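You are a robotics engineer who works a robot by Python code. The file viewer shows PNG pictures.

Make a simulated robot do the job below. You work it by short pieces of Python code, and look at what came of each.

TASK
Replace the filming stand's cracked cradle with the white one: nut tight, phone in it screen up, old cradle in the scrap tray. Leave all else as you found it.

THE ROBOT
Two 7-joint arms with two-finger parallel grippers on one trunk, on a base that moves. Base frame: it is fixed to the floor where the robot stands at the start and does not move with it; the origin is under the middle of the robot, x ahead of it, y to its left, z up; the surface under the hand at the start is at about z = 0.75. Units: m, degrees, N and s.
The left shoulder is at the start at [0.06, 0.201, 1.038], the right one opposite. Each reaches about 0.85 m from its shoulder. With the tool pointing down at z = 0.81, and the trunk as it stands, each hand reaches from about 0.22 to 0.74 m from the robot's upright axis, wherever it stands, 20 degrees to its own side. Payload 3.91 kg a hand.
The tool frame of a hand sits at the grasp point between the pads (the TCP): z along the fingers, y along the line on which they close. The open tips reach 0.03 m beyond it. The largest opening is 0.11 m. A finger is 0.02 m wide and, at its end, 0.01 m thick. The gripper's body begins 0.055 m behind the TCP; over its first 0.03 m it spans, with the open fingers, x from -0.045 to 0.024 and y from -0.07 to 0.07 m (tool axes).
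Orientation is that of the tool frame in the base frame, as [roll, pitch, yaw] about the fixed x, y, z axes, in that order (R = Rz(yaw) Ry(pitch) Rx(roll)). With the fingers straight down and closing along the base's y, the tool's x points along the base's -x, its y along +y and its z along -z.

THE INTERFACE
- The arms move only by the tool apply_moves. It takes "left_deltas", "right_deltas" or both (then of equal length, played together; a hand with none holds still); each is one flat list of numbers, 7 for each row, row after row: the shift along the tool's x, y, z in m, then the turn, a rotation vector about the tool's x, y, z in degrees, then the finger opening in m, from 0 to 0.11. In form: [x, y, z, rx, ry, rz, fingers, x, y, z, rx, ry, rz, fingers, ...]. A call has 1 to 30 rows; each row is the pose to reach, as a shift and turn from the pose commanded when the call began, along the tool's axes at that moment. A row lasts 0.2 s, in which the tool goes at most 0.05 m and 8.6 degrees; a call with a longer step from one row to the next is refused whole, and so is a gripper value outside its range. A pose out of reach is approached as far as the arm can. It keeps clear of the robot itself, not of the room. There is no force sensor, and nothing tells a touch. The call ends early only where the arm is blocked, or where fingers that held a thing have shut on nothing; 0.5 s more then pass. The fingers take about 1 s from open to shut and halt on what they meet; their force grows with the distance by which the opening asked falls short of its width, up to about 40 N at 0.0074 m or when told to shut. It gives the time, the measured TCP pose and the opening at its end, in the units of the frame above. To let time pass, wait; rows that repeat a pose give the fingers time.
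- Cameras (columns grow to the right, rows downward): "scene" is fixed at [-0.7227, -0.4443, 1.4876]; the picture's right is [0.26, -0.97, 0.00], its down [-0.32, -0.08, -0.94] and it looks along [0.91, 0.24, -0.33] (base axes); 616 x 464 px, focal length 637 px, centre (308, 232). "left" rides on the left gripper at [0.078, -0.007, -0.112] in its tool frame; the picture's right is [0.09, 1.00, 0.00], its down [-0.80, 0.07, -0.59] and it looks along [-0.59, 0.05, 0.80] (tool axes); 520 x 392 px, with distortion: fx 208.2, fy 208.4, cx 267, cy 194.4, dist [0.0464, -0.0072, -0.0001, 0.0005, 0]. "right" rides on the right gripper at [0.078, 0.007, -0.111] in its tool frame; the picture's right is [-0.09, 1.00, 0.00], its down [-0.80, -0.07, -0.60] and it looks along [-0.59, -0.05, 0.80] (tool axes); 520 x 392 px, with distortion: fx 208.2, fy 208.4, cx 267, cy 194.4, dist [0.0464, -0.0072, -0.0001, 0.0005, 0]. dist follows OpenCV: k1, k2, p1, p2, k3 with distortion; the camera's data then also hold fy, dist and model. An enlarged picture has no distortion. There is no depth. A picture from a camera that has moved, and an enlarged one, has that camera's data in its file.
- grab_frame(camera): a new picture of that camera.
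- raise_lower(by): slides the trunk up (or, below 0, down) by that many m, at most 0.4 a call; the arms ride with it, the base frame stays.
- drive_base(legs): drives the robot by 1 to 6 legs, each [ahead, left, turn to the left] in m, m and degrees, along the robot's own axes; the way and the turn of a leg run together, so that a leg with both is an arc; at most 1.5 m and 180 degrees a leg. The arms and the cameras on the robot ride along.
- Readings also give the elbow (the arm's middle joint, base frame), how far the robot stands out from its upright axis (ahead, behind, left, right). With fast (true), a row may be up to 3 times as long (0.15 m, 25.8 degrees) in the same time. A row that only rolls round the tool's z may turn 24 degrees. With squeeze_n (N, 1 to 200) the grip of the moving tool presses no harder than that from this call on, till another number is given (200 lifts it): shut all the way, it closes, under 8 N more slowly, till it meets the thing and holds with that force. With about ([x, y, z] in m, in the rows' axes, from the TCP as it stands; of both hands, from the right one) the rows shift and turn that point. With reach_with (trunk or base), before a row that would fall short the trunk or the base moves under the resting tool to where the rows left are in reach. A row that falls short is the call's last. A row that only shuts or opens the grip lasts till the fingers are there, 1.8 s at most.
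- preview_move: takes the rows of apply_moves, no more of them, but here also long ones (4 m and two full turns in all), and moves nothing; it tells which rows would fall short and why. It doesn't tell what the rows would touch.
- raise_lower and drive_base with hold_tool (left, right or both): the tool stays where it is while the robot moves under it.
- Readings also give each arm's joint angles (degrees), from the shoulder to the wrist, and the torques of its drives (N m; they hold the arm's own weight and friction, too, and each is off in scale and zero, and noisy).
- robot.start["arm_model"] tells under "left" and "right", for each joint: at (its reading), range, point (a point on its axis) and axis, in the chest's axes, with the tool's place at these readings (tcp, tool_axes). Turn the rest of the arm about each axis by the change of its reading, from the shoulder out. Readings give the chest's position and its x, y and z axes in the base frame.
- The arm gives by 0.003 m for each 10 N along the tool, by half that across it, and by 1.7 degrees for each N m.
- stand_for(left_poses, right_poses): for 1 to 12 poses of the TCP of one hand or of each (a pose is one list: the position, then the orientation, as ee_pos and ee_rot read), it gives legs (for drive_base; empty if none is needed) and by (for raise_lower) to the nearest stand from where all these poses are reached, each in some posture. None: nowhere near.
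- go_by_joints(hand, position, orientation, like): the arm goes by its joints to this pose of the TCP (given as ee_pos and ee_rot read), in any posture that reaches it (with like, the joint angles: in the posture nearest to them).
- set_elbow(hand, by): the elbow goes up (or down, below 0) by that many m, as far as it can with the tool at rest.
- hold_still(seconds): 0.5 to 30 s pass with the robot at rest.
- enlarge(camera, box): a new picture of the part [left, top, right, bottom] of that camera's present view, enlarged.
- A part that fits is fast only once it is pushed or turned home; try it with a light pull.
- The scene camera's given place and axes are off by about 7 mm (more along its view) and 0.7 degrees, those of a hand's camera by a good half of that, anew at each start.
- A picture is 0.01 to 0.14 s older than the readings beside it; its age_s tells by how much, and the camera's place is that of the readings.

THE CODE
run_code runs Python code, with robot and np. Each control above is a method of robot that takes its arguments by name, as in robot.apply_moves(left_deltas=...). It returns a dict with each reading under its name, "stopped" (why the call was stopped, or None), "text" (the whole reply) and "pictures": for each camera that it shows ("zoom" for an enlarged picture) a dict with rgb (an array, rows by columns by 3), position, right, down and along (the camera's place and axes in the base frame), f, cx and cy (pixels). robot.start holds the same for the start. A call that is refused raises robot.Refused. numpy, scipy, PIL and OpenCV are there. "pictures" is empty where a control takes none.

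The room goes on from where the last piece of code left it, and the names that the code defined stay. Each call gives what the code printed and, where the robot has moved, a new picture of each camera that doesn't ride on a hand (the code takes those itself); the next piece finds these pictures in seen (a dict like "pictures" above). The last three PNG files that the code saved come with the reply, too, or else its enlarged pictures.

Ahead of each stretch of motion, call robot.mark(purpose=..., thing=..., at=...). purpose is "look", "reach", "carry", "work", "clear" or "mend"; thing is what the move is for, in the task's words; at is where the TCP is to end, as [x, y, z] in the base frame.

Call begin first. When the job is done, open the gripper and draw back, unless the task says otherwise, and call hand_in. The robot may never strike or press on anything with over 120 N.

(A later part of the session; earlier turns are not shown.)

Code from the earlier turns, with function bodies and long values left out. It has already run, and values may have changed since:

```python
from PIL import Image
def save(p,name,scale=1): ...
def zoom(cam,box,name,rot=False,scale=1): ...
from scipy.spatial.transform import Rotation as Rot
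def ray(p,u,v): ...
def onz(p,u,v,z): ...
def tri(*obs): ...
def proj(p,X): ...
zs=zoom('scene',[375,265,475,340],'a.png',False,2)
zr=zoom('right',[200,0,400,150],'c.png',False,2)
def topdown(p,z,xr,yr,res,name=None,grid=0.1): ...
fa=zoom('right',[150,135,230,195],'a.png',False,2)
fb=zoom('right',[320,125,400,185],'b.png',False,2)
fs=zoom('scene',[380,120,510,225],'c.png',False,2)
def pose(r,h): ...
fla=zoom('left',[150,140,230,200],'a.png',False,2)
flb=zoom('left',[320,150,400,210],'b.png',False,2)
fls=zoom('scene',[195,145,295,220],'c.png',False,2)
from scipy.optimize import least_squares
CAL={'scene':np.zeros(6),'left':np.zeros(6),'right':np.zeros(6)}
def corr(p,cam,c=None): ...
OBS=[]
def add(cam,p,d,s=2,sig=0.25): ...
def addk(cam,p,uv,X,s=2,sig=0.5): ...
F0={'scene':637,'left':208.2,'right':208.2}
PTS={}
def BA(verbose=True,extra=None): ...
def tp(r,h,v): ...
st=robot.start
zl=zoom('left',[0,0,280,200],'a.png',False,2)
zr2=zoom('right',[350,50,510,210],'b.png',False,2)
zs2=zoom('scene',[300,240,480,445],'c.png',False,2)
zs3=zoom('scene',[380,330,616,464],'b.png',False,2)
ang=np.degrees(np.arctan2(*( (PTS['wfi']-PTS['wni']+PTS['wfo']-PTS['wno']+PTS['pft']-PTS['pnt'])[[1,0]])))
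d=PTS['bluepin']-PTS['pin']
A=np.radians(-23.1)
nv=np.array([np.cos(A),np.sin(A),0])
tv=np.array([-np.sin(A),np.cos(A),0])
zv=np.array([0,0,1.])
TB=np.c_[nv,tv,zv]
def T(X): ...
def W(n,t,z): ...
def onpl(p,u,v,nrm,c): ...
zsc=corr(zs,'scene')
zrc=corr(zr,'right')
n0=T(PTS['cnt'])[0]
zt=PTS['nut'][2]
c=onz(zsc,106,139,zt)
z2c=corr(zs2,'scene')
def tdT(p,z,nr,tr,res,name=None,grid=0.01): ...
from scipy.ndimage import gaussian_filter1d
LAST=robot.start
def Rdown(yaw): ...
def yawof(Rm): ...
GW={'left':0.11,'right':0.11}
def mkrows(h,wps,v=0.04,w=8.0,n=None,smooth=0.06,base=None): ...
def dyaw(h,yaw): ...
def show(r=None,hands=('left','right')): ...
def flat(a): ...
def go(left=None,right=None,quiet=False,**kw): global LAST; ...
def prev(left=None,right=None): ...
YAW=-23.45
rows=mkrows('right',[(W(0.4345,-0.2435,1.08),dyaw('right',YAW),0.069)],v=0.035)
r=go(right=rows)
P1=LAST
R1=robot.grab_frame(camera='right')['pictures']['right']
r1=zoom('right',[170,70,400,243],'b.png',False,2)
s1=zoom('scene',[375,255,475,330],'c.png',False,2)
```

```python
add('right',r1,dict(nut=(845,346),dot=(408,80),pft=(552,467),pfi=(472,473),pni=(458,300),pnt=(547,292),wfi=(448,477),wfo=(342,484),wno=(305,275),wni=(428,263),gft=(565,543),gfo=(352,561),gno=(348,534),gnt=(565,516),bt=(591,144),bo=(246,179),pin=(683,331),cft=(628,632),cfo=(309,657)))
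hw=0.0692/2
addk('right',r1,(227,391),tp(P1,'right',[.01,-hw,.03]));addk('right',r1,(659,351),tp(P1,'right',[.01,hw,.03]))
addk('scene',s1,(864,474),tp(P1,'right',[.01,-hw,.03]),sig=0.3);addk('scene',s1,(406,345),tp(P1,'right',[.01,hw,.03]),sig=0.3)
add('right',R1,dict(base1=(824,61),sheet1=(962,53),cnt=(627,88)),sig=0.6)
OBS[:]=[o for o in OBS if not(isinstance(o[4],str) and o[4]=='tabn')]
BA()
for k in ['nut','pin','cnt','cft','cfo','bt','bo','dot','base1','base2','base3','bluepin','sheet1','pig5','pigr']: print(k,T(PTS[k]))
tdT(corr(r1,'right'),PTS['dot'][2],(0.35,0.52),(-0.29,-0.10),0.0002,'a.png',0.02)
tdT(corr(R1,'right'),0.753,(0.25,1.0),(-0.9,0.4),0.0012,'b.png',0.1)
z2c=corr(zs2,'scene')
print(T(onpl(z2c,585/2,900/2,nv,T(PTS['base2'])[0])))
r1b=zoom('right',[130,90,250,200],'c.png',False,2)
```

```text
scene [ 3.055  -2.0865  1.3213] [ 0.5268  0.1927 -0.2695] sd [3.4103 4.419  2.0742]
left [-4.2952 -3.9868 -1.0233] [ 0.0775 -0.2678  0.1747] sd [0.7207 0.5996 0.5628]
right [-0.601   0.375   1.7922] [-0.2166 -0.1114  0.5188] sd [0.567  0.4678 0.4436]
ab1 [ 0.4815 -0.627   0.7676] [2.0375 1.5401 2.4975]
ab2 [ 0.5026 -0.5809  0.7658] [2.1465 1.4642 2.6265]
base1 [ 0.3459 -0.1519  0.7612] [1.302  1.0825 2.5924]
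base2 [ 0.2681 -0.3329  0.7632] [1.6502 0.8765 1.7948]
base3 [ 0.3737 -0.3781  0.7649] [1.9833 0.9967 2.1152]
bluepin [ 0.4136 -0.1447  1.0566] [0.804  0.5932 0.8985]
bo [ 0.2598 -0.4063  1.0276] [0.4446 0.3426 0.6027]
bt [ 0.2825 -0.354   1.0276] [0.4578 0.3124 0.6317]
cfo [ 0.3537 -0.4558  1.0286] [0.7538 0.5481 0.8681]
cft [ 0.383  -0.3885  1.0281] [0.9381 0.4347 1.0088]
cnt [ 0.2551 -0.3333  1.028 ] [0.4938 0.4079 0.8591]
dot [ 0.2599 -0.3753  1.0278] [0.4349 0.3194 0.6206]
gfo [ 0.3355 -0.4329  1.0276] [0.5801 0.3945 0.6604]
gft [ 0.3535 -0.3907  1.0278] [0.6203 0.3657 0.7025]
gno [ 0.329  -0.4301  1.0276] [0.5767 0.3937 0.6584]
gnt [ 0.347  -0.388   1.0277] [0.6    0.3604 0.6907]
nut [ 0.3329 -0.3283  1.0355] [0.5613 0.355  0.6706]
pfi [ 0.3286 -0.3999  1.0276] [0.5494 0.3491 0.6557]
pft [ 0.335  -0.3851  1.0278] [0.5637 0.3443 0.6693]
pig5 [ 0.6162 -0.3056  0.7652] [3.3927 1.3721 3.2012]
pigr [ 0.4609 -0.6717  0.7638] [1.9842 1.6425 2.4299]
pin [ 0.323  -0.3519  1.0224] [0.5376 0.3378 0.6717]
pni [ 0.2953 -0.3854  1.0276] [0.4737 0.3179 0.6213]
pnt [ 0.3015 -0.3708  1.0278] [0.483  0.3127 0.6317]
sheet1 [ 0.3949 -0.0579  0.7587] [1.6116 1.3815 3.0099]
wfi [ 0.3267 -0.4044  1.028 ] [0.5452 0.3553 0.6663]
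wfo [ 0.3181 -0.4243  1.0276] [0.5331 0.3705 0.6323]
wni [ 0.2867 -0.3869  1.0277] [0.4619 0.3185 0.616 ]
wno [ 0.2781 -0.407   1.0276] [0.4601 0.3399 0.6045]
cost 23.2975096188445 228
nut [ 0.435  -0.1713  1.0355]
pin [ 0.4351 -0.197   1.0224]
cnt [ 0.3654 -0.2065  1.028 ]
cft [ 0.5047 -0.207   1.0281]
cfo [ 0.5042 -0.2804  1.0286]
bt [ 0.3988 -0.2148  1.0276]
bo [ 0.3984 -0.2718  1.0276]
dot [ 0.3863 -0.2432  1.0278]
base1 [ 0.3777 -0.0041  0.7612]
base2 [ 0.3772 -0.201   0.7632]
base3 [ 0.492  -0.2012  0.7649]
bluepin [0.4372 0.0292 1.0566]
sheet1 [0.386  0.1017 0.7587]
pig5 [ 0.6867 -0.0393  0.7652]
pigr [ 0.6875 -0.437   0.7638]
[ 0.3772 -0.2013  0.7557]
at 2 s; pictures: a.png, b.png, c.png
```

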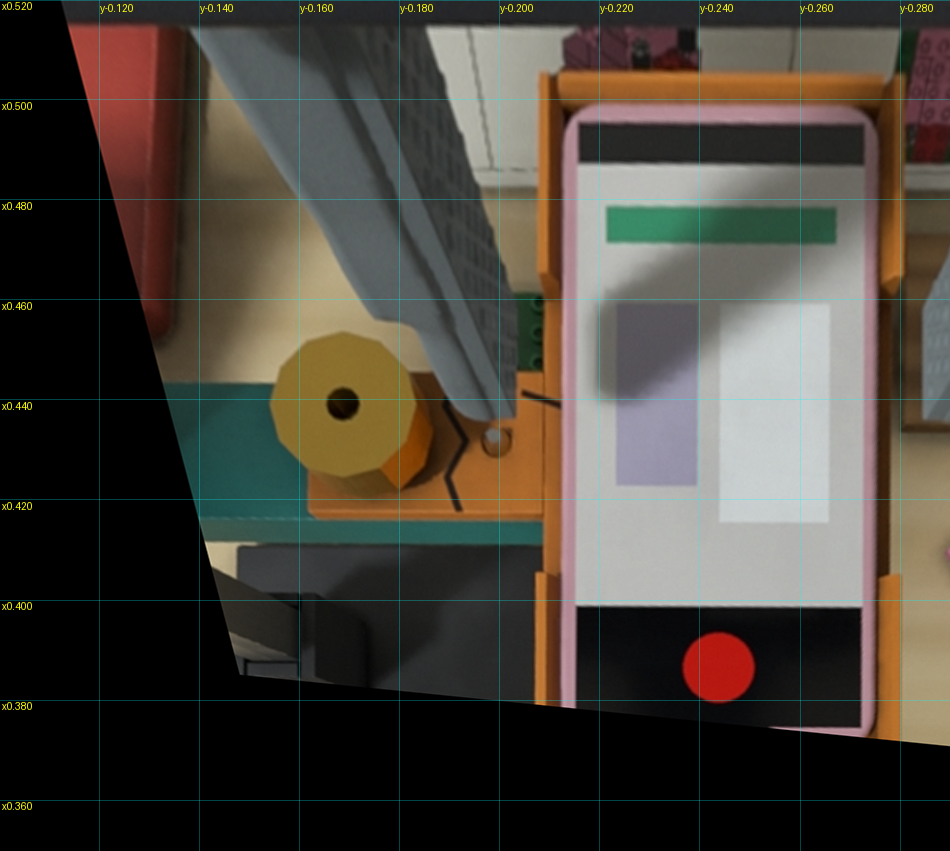

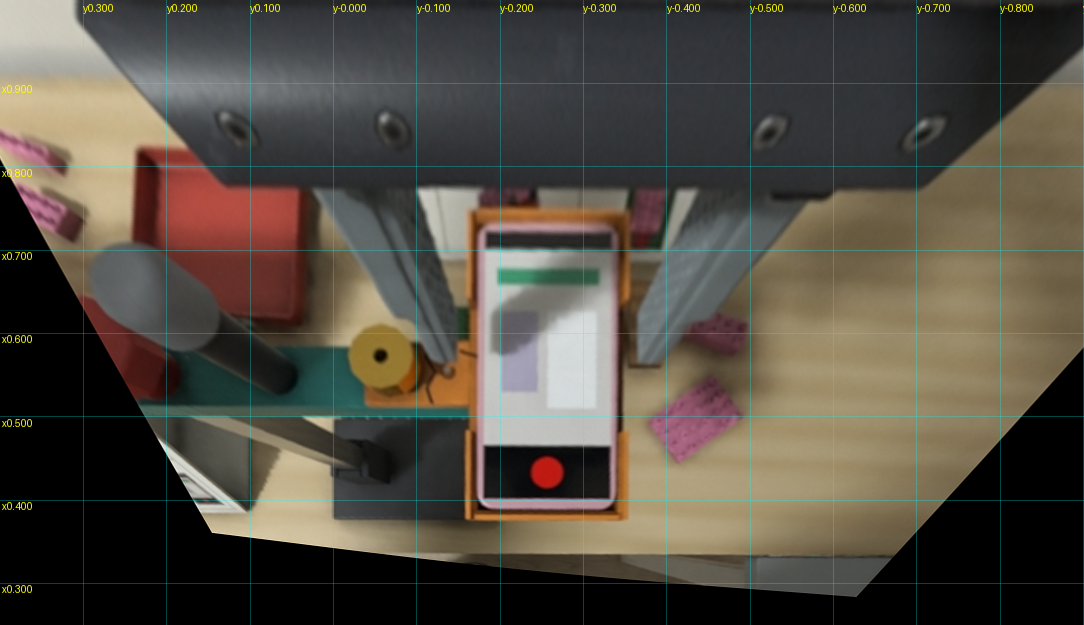

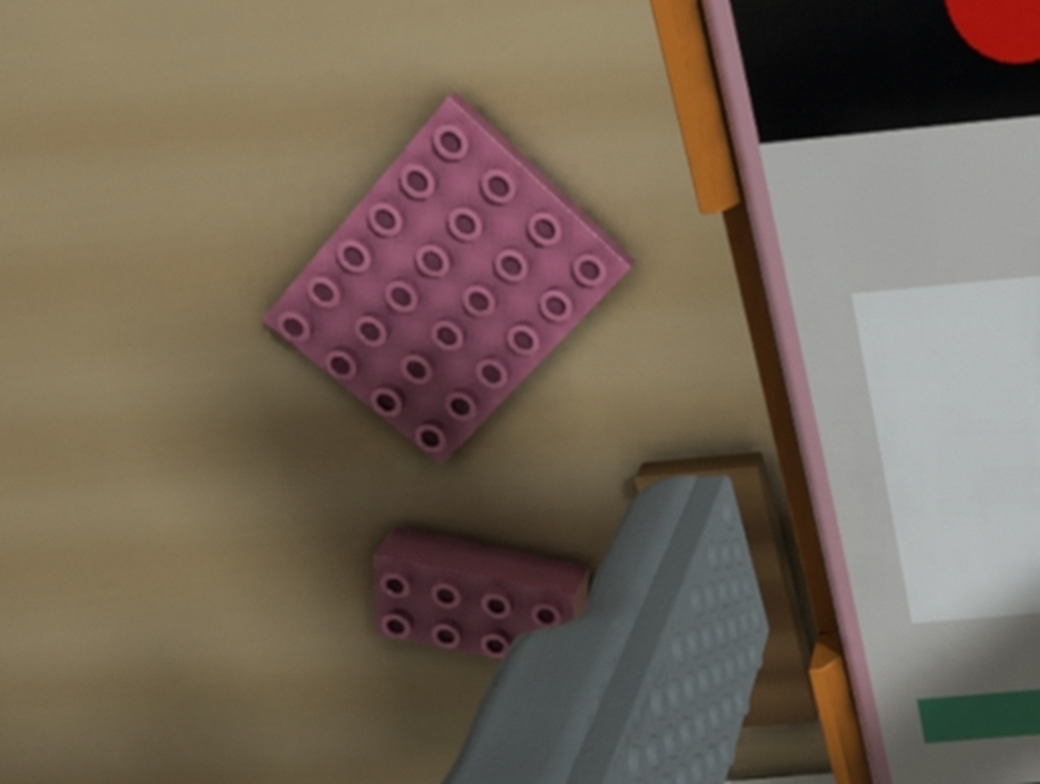

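```python
PH=W(0.4348,-0.2438,1.0507)
rows=mkrows('right',[(PH,dyaw('right',YAW),0.069)],v=0.012)
go(right=rows)
s2=zoom('scene',[375,255,475,330],'c.png',False,2)
r2=zoom('right',[170,70,400,243],'b.png',False,2)
P2=LAST
err=T(LAST['right_ee_pos'])-T(PH);print(err)
def grip(h,w,**kw): return go(**{h:np.array([[0,0,0,0,0,0,w]])},**kw)
if np.abs(err).max()<0.0011:
    grip('right',0.0,squeeze_n=25)
    r3=zoom('right',[170,70,400,243],'a.png',False,2);P3=LAST
```

```text
t 3.6 stopped None base [-0.0002, -0.0006, 0.1] trunk [-0.482, 0.108]
right T [ 0.4327 -0.2447  1.0521] rot [179.9, -0.1, 156.6] w 0.0688 
  q [20.6, -7.1, -2.6, 108.7, -19.7, 71.3, 5.3] tau [-1.12, -4.58, 1.58, -5.3, 0.18, -0.05, -0.05] elbowT [ 0.1374 -0.2696  1.3557]
[-0.0021 -0.0009  0.0014]
at 4 s; pictures: scene, c.png, b.png
```

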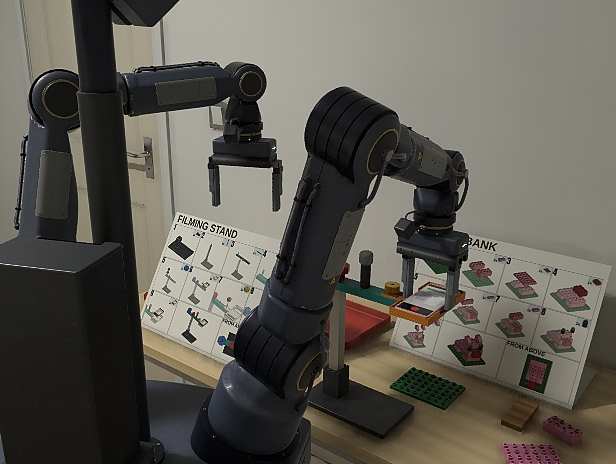

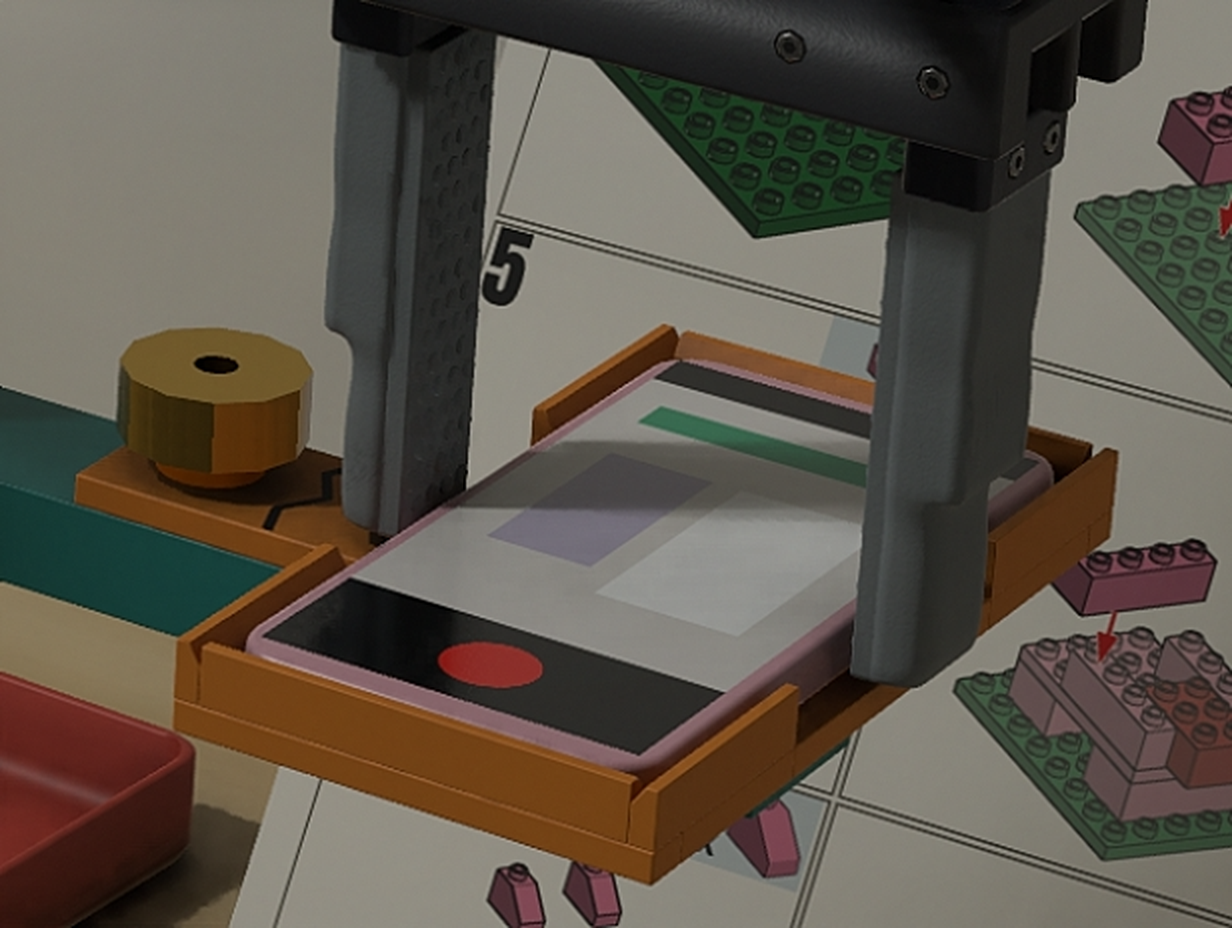

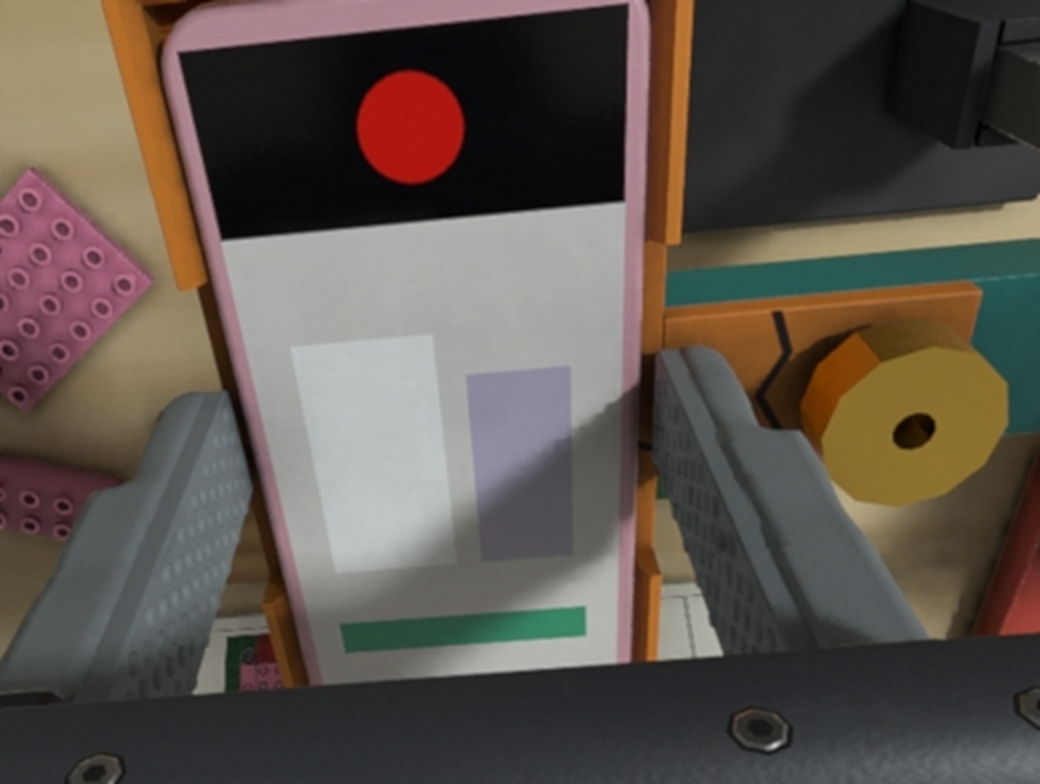

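```python
grip('right',0.0,squeeze_n=25)
P3=LAST
r3=zoom('right',[170,70,400,243],'a.png',False,2)
s3=zoom('scene',[375,255,475,330],'c.png',False,2)
```

```text
t 4.4 stopped None base [-0.0002, -0.0006, 0.1] trunk [-0.482, 0.108]
right T [ 0.4348 -0.2452  1.0503] rot [-179.9, 0.0, 156.6] w 0.0635 
  q [20.7, -7.1, -2.6, 108.8, -19.9, 71.0, 5.4] tau [-1.62, -4.72, 1.85, -5.57, 0.12, 0.03, -0.02] elbowT [ 0.1374 -0.2696  1.3557]
at 4 s; pictures: scene, a.png, c.png
```

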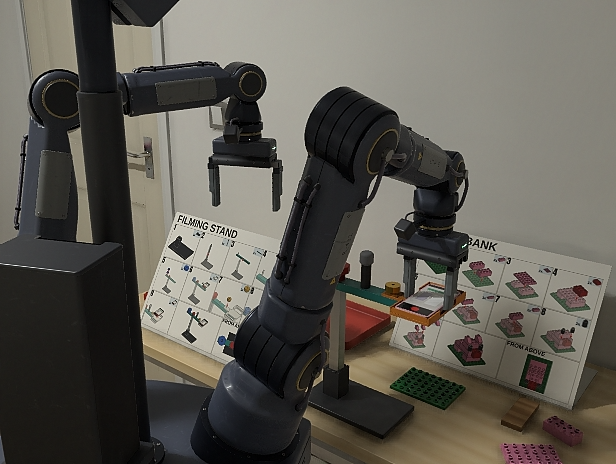

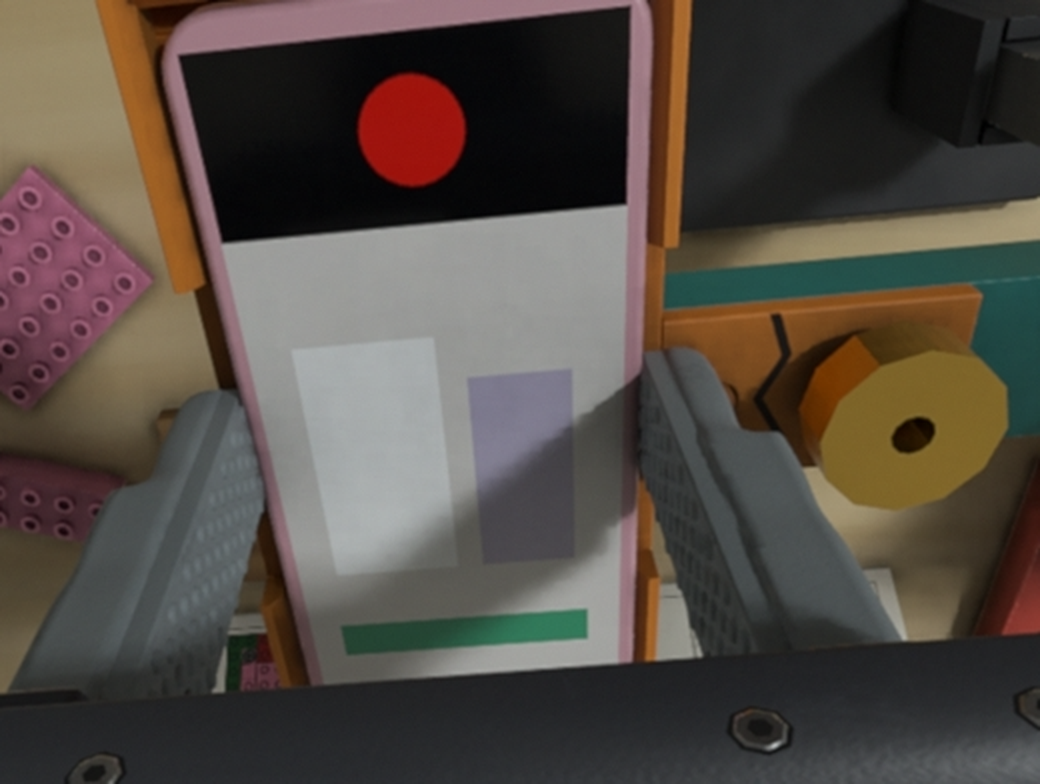

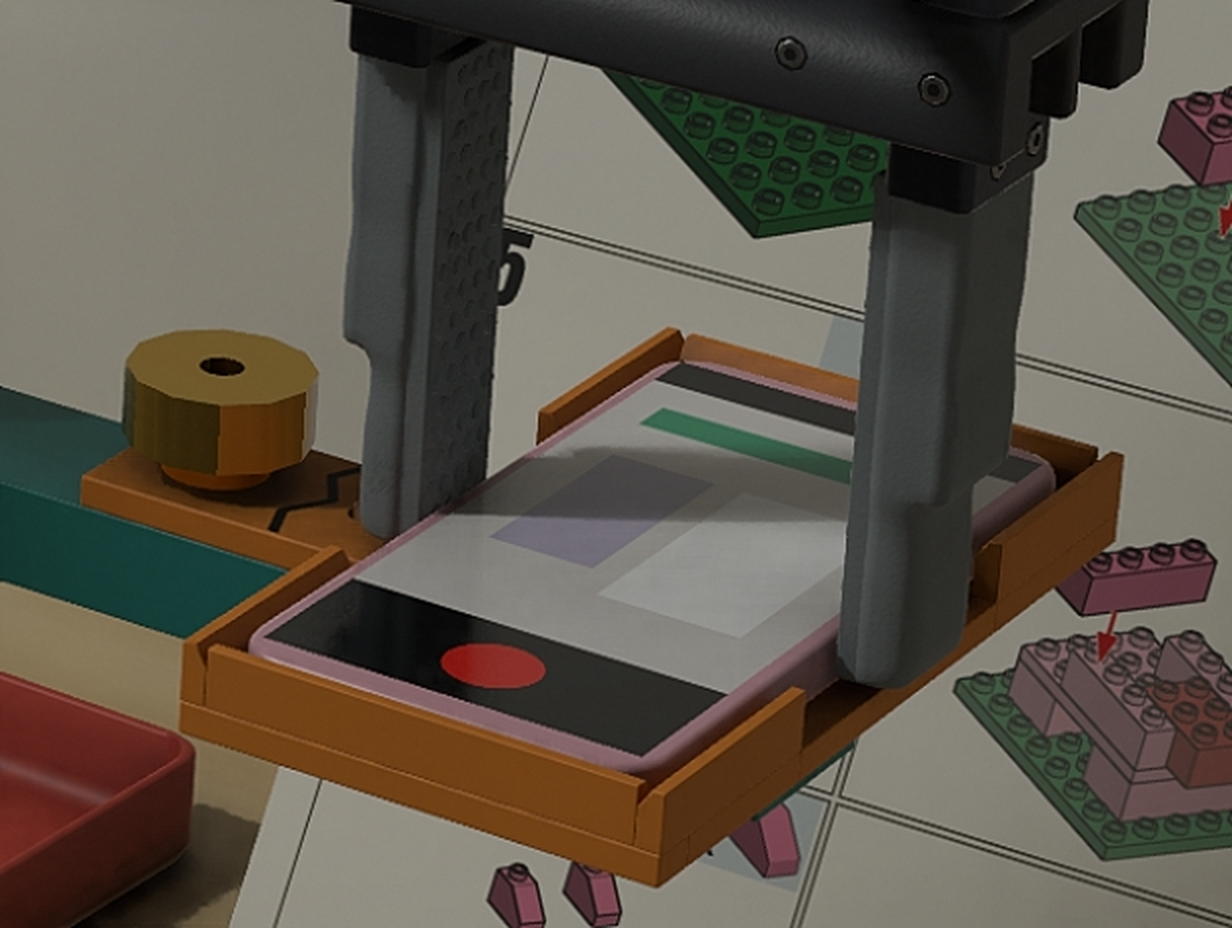

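```python
p=T(LAST['right_ee_pos'])
REST=(0.46,-0.575)
rows=mkrows('right',[(W(p[0],p[1],1.085),0,0),(W(0.44,-0.30,1.095),0,0),(W(0.45,-0.44,1.04),0,0),(W(*REST,0.87),0,0),(W(*REST,0.802),0,0)],v=0.036)
rows[:,6]=0
prev(right=rows)
robot.mark(purpose='carry',thing='phone',at=flat(W(*REST,0.786)))
go(right=rows);P4=LAST
R4=robot.grab_frame(camera='right')['pictures']['right'];save(R4,'a.png',2)
r4=zoom('right',[330,90,520,233],'b.png',False,2)
s4=zoom('scene',[375,255,475,330],'c.png',False,2)
r4p=robot.enlarge(camera='right',box=[170,70,400,243])['pictures']['zoom']
```

```text
every row is in reach
t 8.2 stopped None base [-0.0002, -0.0006, 0.1] trunk [-0.482, 0.108]
right T [ 0.4586 -0.5752  0.8023] rot [-179.9, 0.0, 156.6] w 0.0635 
  q [61.4, 40.7, -22.3, 72.7, 12.7, 49.3, -59.4] tau [-2.08, -18.22, -1.21, -5.46, 0.02, 0.02, -0.05] elbowT [ 0.3395 -0.3714  1.2103]
at 8 s; pictures: scene, a.png, b.png, c.png
```

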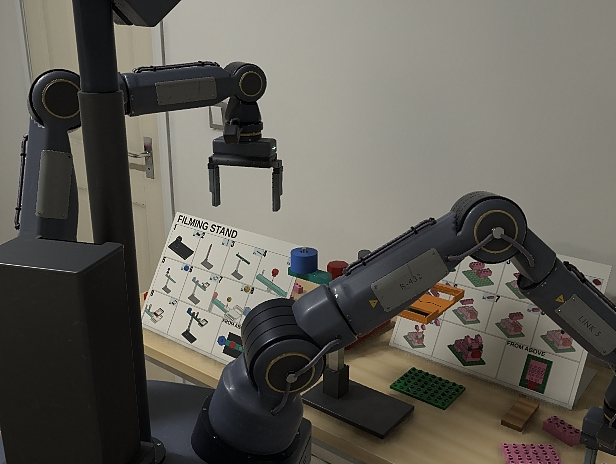

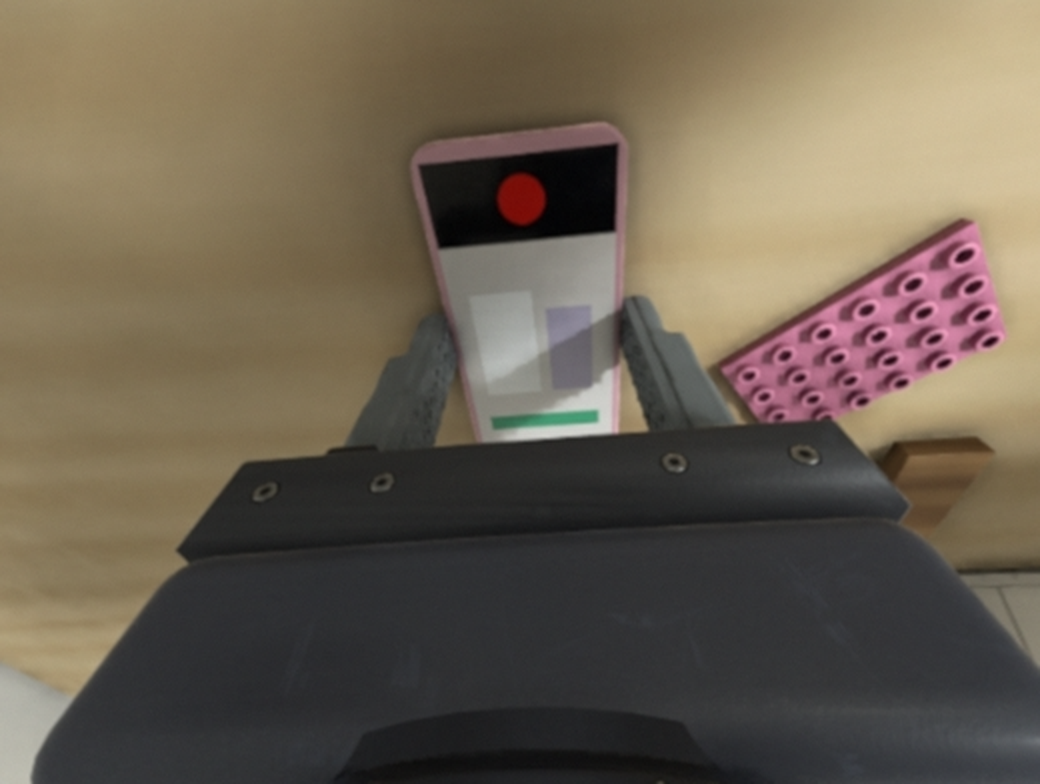

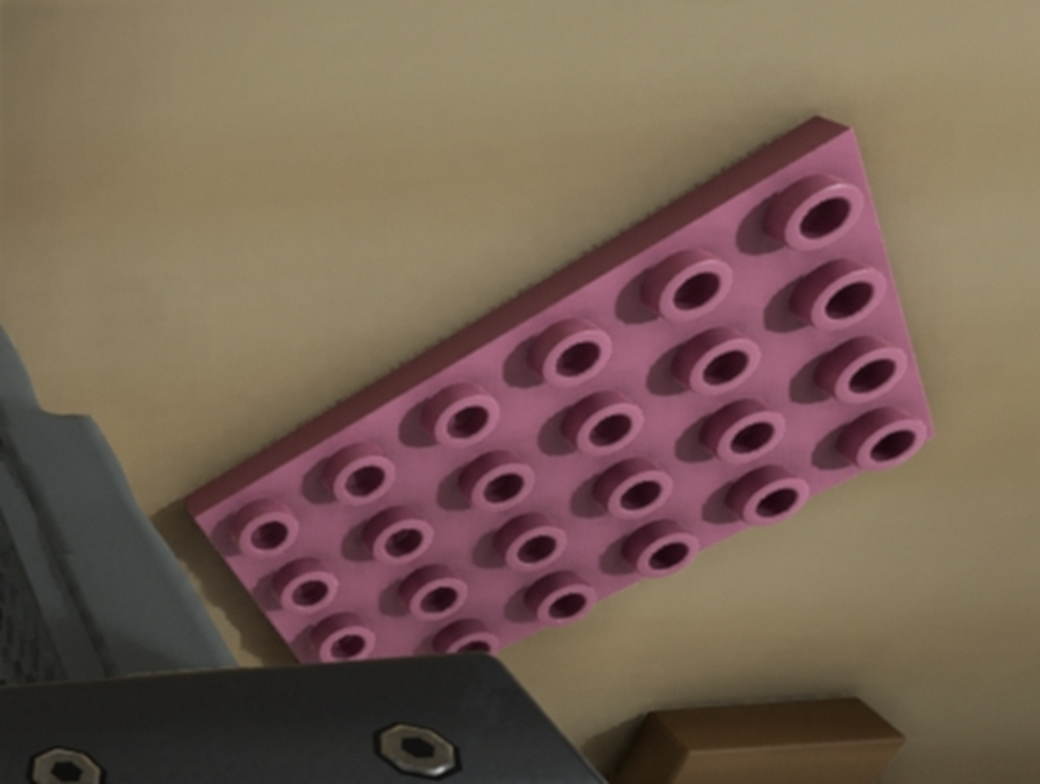

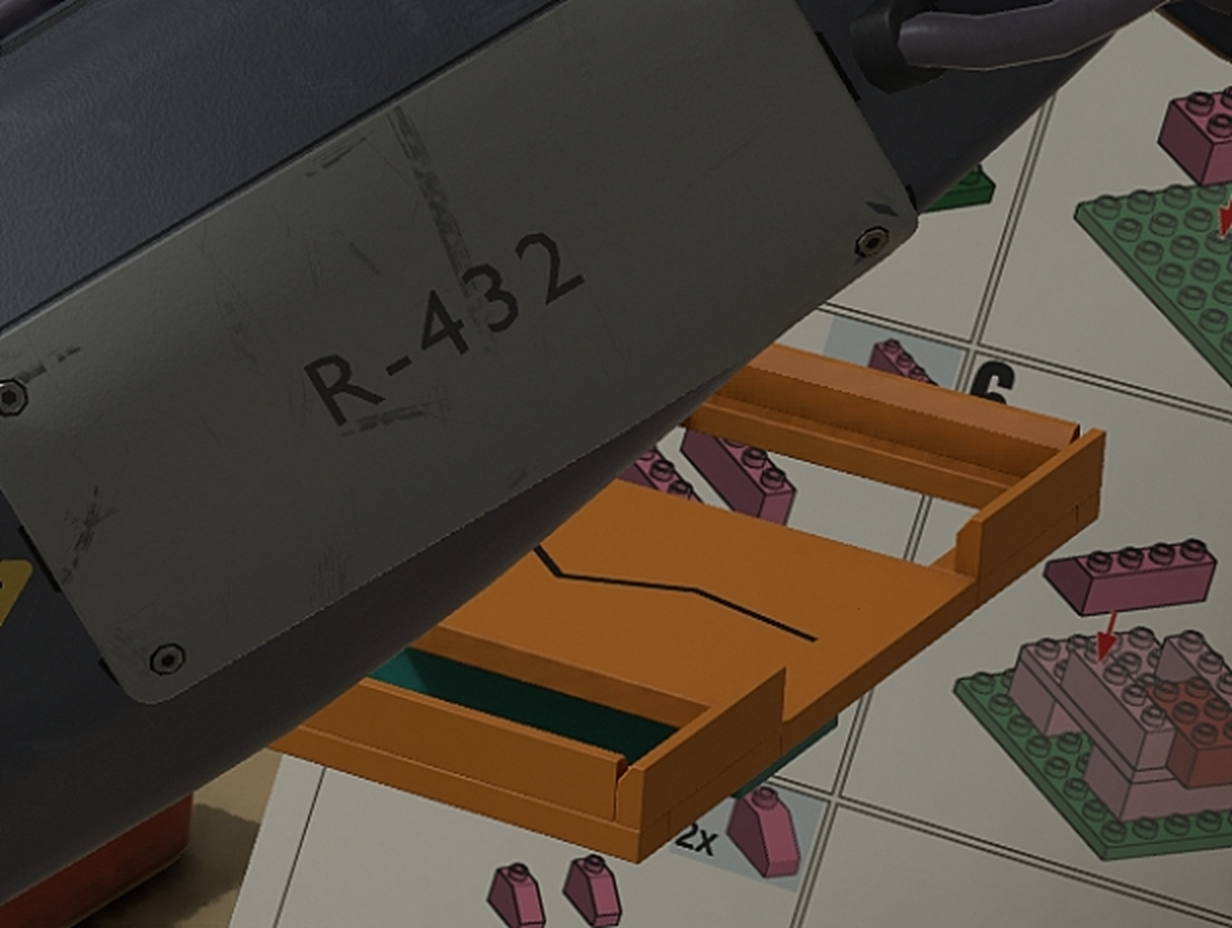

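```python
add('right',r4,dict(pk1=(826,216),pk2=(892,444),pk3=(268,535),pkc=(851,128)))
add('right',r1b,dict(pk1=(450,143),pk2=(589,270),pk3=(293,327),pkc=(452,96)))
add('scene',zs3,dict(pk2=(656,829),pk4=(888,833)))
add('right',r1b,dict(pk4=(430,438)))
BA(False)
for k in ['pk1','pk2','pk3','pk4','pkc','nut','dot','pin']: print(k,T(PTS[k]))
print(np.linalg.norm(PTS['pk1']-PTS['pk2'])/3,np.linalg.norm(PTS['pk1']-PTS['pk3'])/5)
r4c=corr(r4,'right')
for dz in np.arange(0.003,0.008,0.0005): print(round(dz,4),PTS['pkc'][2]-dz,proj(r4c,PTS['pkc']-[0,0,dz])*2)
print(CAL)
Image.fromarray(np.hstack([r3['rgb'],r4p['rgb']])).save('a.png')
```

```text
cost 26.124178971688462 256
pk1 [ 0.4537 -0.4151  0.7584]
pk2 [ 0.4929 -0.3873  0.7583]
pk3 [ 0.5008 -0.4804  0.7577]
pk4 [ 0.539  -0.4515  0.7594]
pkc [ 0.4436 -0.4127  0.7533]
nut [ 0.4349 -0.1713  1.0352]
dot [ 0.386  -0.2432  1.0278]
pin [ 0.4349 -0.197   1.0222]
0.016009343258285288 0.016081698391570334
0.003 0.7502822805838628 [[833.7102 123.5505]]
0.0035 0.7497822805838629 [[830.7901 122.5111]]
0.004 0.7492822805838628 [[827.8846 121.4769]]
0.0045 0.7487822805838629 [[824.9937 120.4479]]
0.005 0.7482822805838628 [[822.1173 119.424 ]]
0.0055 0.7477822805838629 [[819.2552 118.4053]]
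0.006 0.7472822805838628 [[816.4074 117.3916]]
0.0065 0.7467822805838629 [[813.5738 116.383 ]]
0.007 0.7462822805838628 [[810.7542 115.3794]]
0.0075 0.7457822805838629 [[807.9486 114.3807]]
{'scene': array([ 0.0008, -0.0071,  0.0001,  0.005 ,  0.0051, -0.0027]), 'left': array([-0.0046, -0.0039, -0.001 ,  0.0021, -0.0028,  0.0037]), 'right': array([-0.0005,  0.0008,  0.0018, -0.0015, -0.0029,  0.0109])}
at 8 s; pictures: a.png
```

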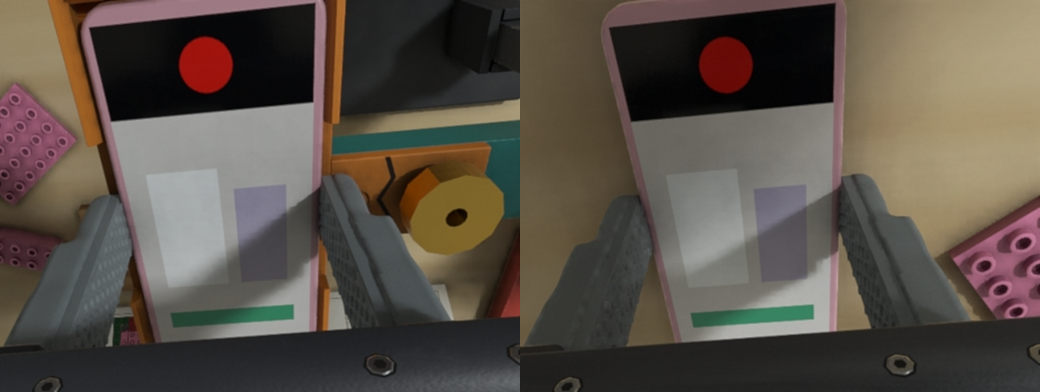

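```python
p=T(LAST['right_ee_pos'])
rows=mkrows('right',[(W(p[0],p[1],0.7800),0,0)],v=0.010);rows[:,6]=0
go(right=rows);P5=LAST
r5=zoom('right',[170,70,400,243],'a.png',False,2)
```

```text
t 9.4 stopped None base [-0.0002, -0.0006, 0.1] trunk [-0.482, 0.108]
right T [ 0.4589 -0.5739  0.7821] rot [-179.8, 0.0, 156.6] w 0.0635 
  q [62.0, 43.1, -21.7, 72.4, 13.2, 47.1, -59.6] tau [-2.42, -15.38, -1.58, -4.64, -0.1, -0.03, 0.06] elbowT [ 0.3454 -0.3737  1.2004]
at 9 s; pictures: scene, a.png
```

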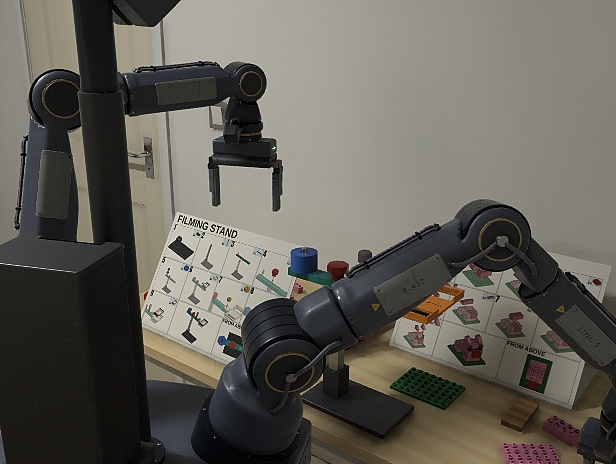

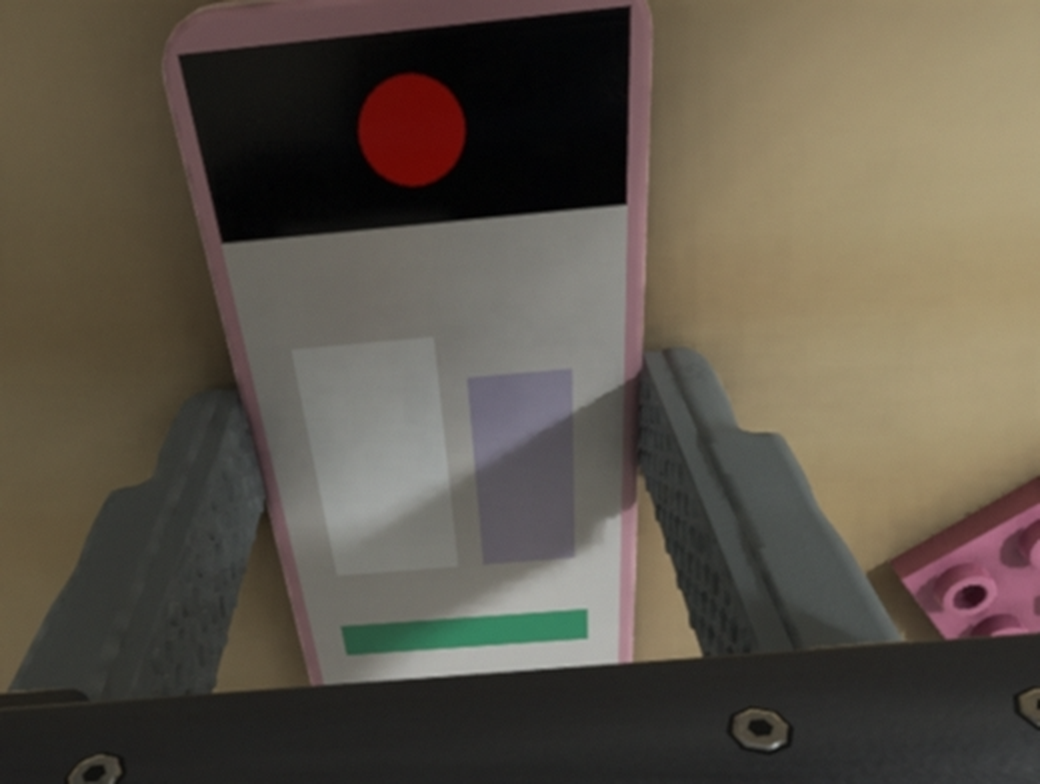

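```python
robot.mark(purpose='clear',thing='phone',at=flat(W(*REST,0.87)))
grip('right',0.074)
P6=LAST;r6=robot.enlarge(camera='right',box=[170,70,400,243])['pictures']['zoom']
p=T(LAST['right_ee_pos'])
dy=dyaw('right',-158)
rows=mkrows('right',[(W(p[0],p[1],0.87),0,0.074),(W(0.45,-0.46,1.05),dy*0.45,0.055),(W(0.44,-0.31,1.105),dy*0.76,0.04),(W(0.435,-0.170,1.08),dy,0.04)],v=0.042,w=8.2)
print(len(rows));prev(right=rows)
robot.mark(purpose='reach',thing='nut',at=flat(W(0.435,-0.170,1.055)))
go(right=rows);P7=LAST;print(LAST['text'])
R7=robot.grab_frame(camera='right')['pictures']['right'];save(R7,'a.png',2)
r7=zoom('right',[200,100,340,205],'b.png',False,2)
s7=zoom('scene',[355,245,455,320],'c.png',False,2)
```

```text
t 10.2 stopped None base [-0.0002, -0.0006, 0.1] trunk [-0.482, 0.108]
right T [ 0.4596 -0.5749  0.7809] rot [180.0, 0.3, 156.6] w 0.0746 
  q [62.4, 43.3, -21.3, 72.3, 13.6, 47.0, -60.0] tau [-1.42, -17.42, -1.11, -4.46, 0.02, -0.04, -0.06] elbowT [ 0.3449 -0.373   1.1994]
21
every row is in reach
t 14.9 stopped None base [-0.0002, -0.0006, 0.1] trunk [-0.482, 0.108]
right T [ 0.4354 -0.1701  1.0797] rot [-179.9, -0.1, 21.9] w 0.0408 
  q [6.0, -5.4, -0.6, 106.6, -20.4, 77.0, 155.8] tau [-1.42, -4.92, 1.71, -6.11, 0.08, -0.05, -0.03] elbowT [ 0.1498 -0.2779  1.3562]
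clock: 14.9
left_ee_pos: [0.3755, -0.0376, 1.173]
left_ee_rot: [179.9, -0.1, -180.0]
left_gripper_width: 0.1097
left_joint angles: [-46.7, 27.8, 1.0, 73.3, -13.9, 93.9, 48.6]
left_joint torques: [-2.3, -13.24, 2.01, -5.34, 0.21, 0.06, -0.15]
left_elbow: [0.1688, 0.1961, 1.357]
right_ee_pos: [0.3337, -0.3273, 1.0797]
right_ee_rot: [-179.9, -0.1, 21.9]
right_gripper_width: 0.0408
right_joint angles: [6.0, -5.4, -0.6, 106.6, -20.4, 77.0, 155.8]
right_joint torques: [-1.42, -4.92, 1.71, -6.11, 0.08, -0.05, -0.03]
right_elbow: [0.0288, -0.3144, 1.3562]
right joints allow a turn about the tool's z of: [10.0, -330.0]
trunk travel left (down, up): [-0.482, 0.108]
robot x, y, heading: [-0.0002, -0.0006, 0.1]
stands out: [0.434, 0.287, 0.298, 0.388]
chest position: [0.0014, -0.0013, 1.0385]
chest axes: [[1.0, -0.0001, -0.0012], [0.0001, 1.0, 0.0008], [0.0012, -0.0008, 1.0]]
at 15 s; pictures: scene, a.png, b.png, c.png
```

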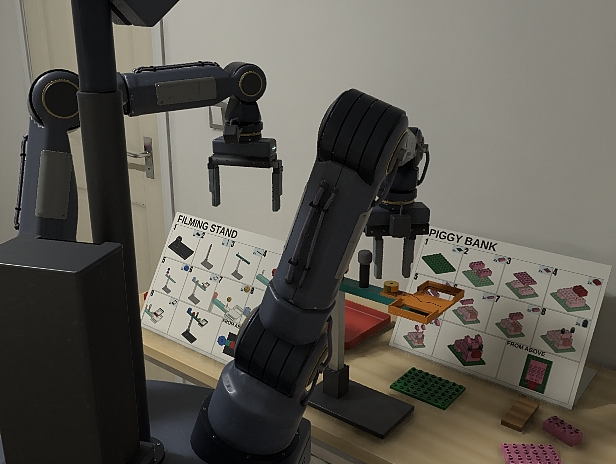

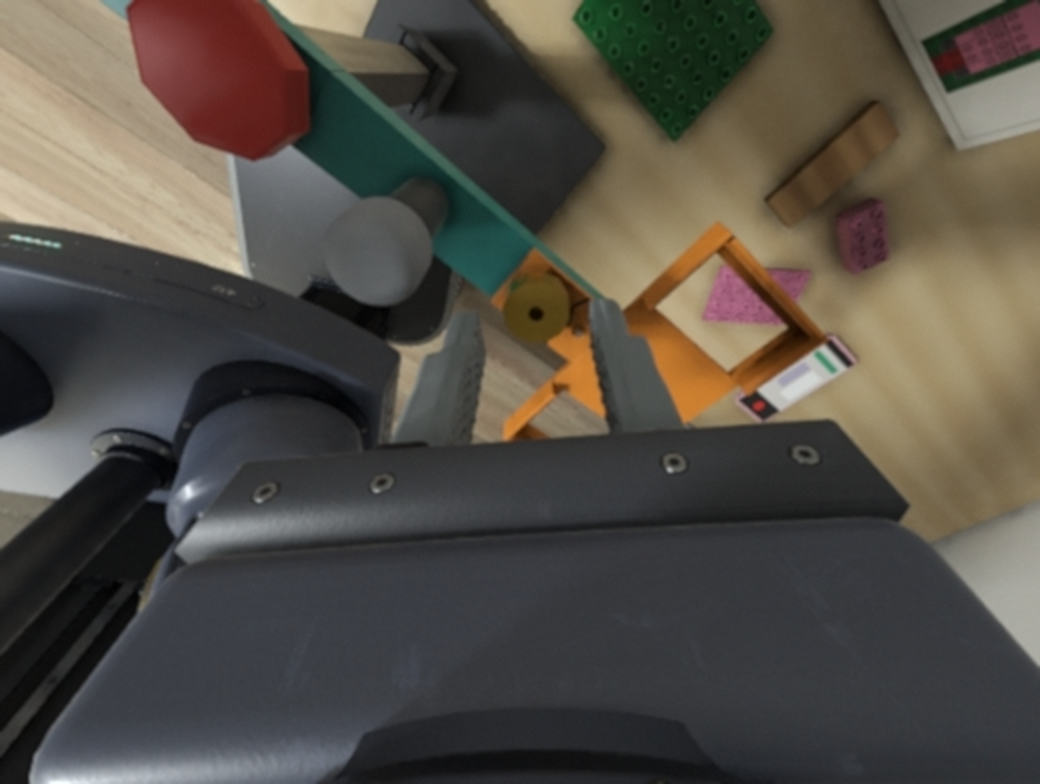

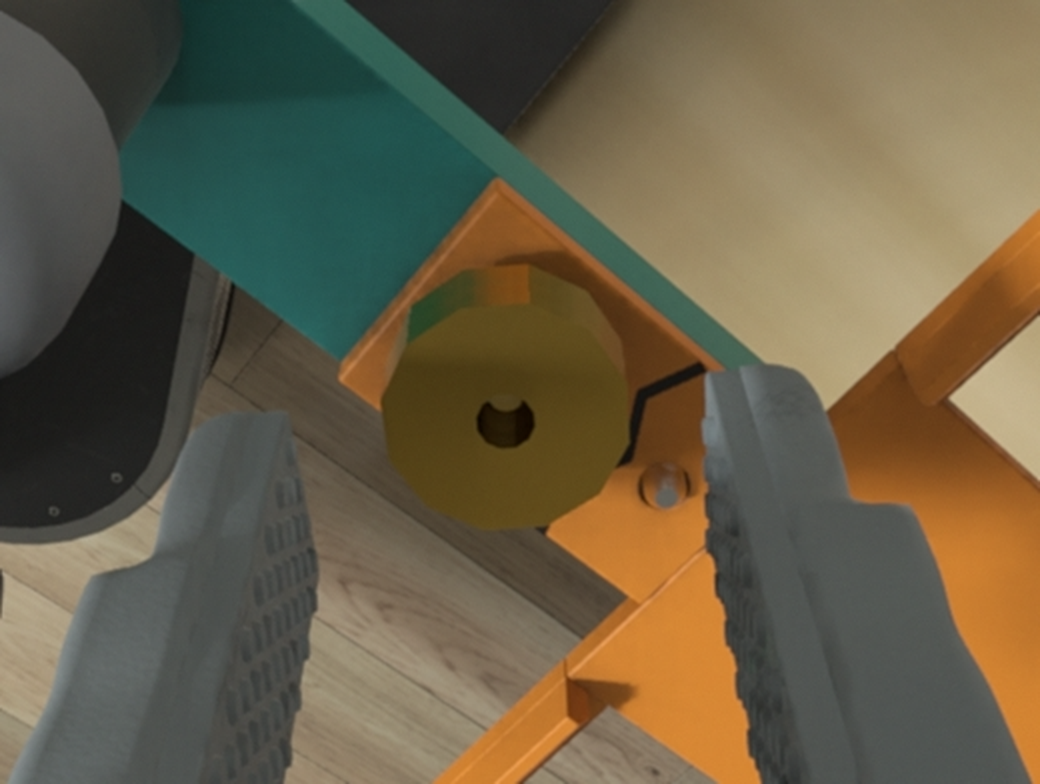

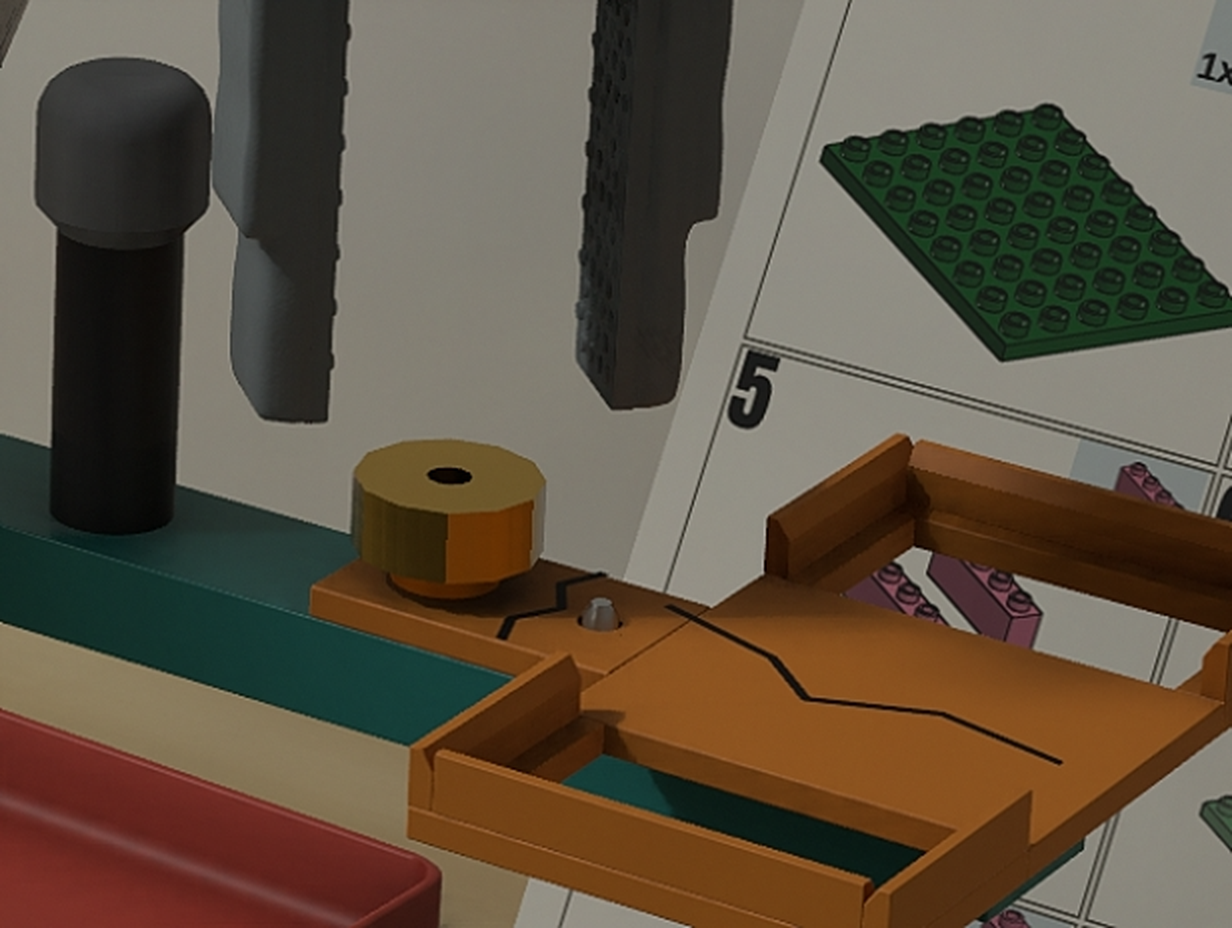

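```python
add('right',r7,dict(nut2=(505.5,422),pin2=(667,496),wall2=(566,662),crk2=(639,393)))
add('scene',s7,dict(nut2=(449.5,475.5),pin2=(600.5,602),crk2=(562,583)))
add('right',R7,dict(base3=(605,146),pigr=(963,137)),sig=0.6)
hw=0.0408/2
addk('right',r7,(290,411),tp(P7,'right',[.01,-hw,.03]));addk('right',r7,(705,372),tp(P7,'right',[.01,hw,.03]))
addk('scene',s7,(328,422),tp(P7,'right',[-.01,-hw,.03]),sig=0.3);addk('scene',s7,(613,409),tp(P7,'right',[-.01,hw,.03]),sig=0.3)
BA(False)
for k in ['nut','nut2','pin','pin2','crk2','pk1']: print(k,T(PTS[k]))
print(CAL)
r7c=corr(r7,'right')
vs=[(531,304),(468,307),(415,338),(383,390),(385,451),(420,504),(481,530),(548,526),(603,494),(631,440),(623,379),(587,329)]
V=np.array([T(onz(r7c,u/2,v/2,PTS['nut2'][2])) for u,v in vs]);c=V.mean(0);print(c)
print(np.linalg.norm(V-c,axis=1),np.degrees(np.arctan2((V-c)[:,1],(V-c)[:,0]))%30)
s7c=corr(s7,'scene')
print(proj(s7c,[tp(P7,'right',[-.01,-hw,.03]),tp(P7,'right',[-.01,hw,.03])])*2)
print(proj(r7c,[tp(P7,'right',[.01,-hw,.03]),tp(P7,'right',[.01,hw,.03])])*2)
for uv in [(124,76),(36,150),(211,150)]: print('mic',T(onpl(s7c,uv[0]/2,uv[1]/2,s7c['along']*[1,1,0],W(0.4355,-0.1115,0)@s7c['along'])))
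```

```text
cost 42.37746429007427 286
nut [ 0.4358 -0.1711  1.0348]
nut2 [ 0.4355 -0.1692  1.0361]
pin [ 0.4358 -0.1968  1.0217]
pin2 [ 0.4354 -0.195   1.0233]
crk2 [ 0.4427 -0.1842  1.0206]
pk1 [ 0.4546 -0.4154  0.7582]
{'scene': array([-0.0017, -0.0056,  0.0003,  0.006 ,  0.0075, -0.0039]), 'left': array([-0.0048, -0.0045, -0.001 , -0.0019, -0.0019,  0.0026]), 'right': array([ 0.    ,  0.0006,  0.0021, -0.0041, -0.0052,  0.012 ])}
[ 0.4361 -0.1689  1.0361]
[0.0134 0.0135 0.0135 0.0138 0.014  0.0144 0.0143 0.0143 0.0144 0.014  0.0134 0.0134] [28.327  26.7405 25.1336 24.8119 25.4324 26.6013 27.7094 28.935  28.8317 28.645  29.7463  0.0215]
[[338.2063 423.9157]
 [615.172  411.5976]]
[[298.4791 419.888 ]
 [707.8484 381.3615]]
mic [ 0.4352 -0.1111  1.0846]
mic [ 0.4275 -0.1011  1.0728]
mic [ 0.4433 -0.1216  1.073 ]
at 15 s; pictures: none, as the robot has not moved
```

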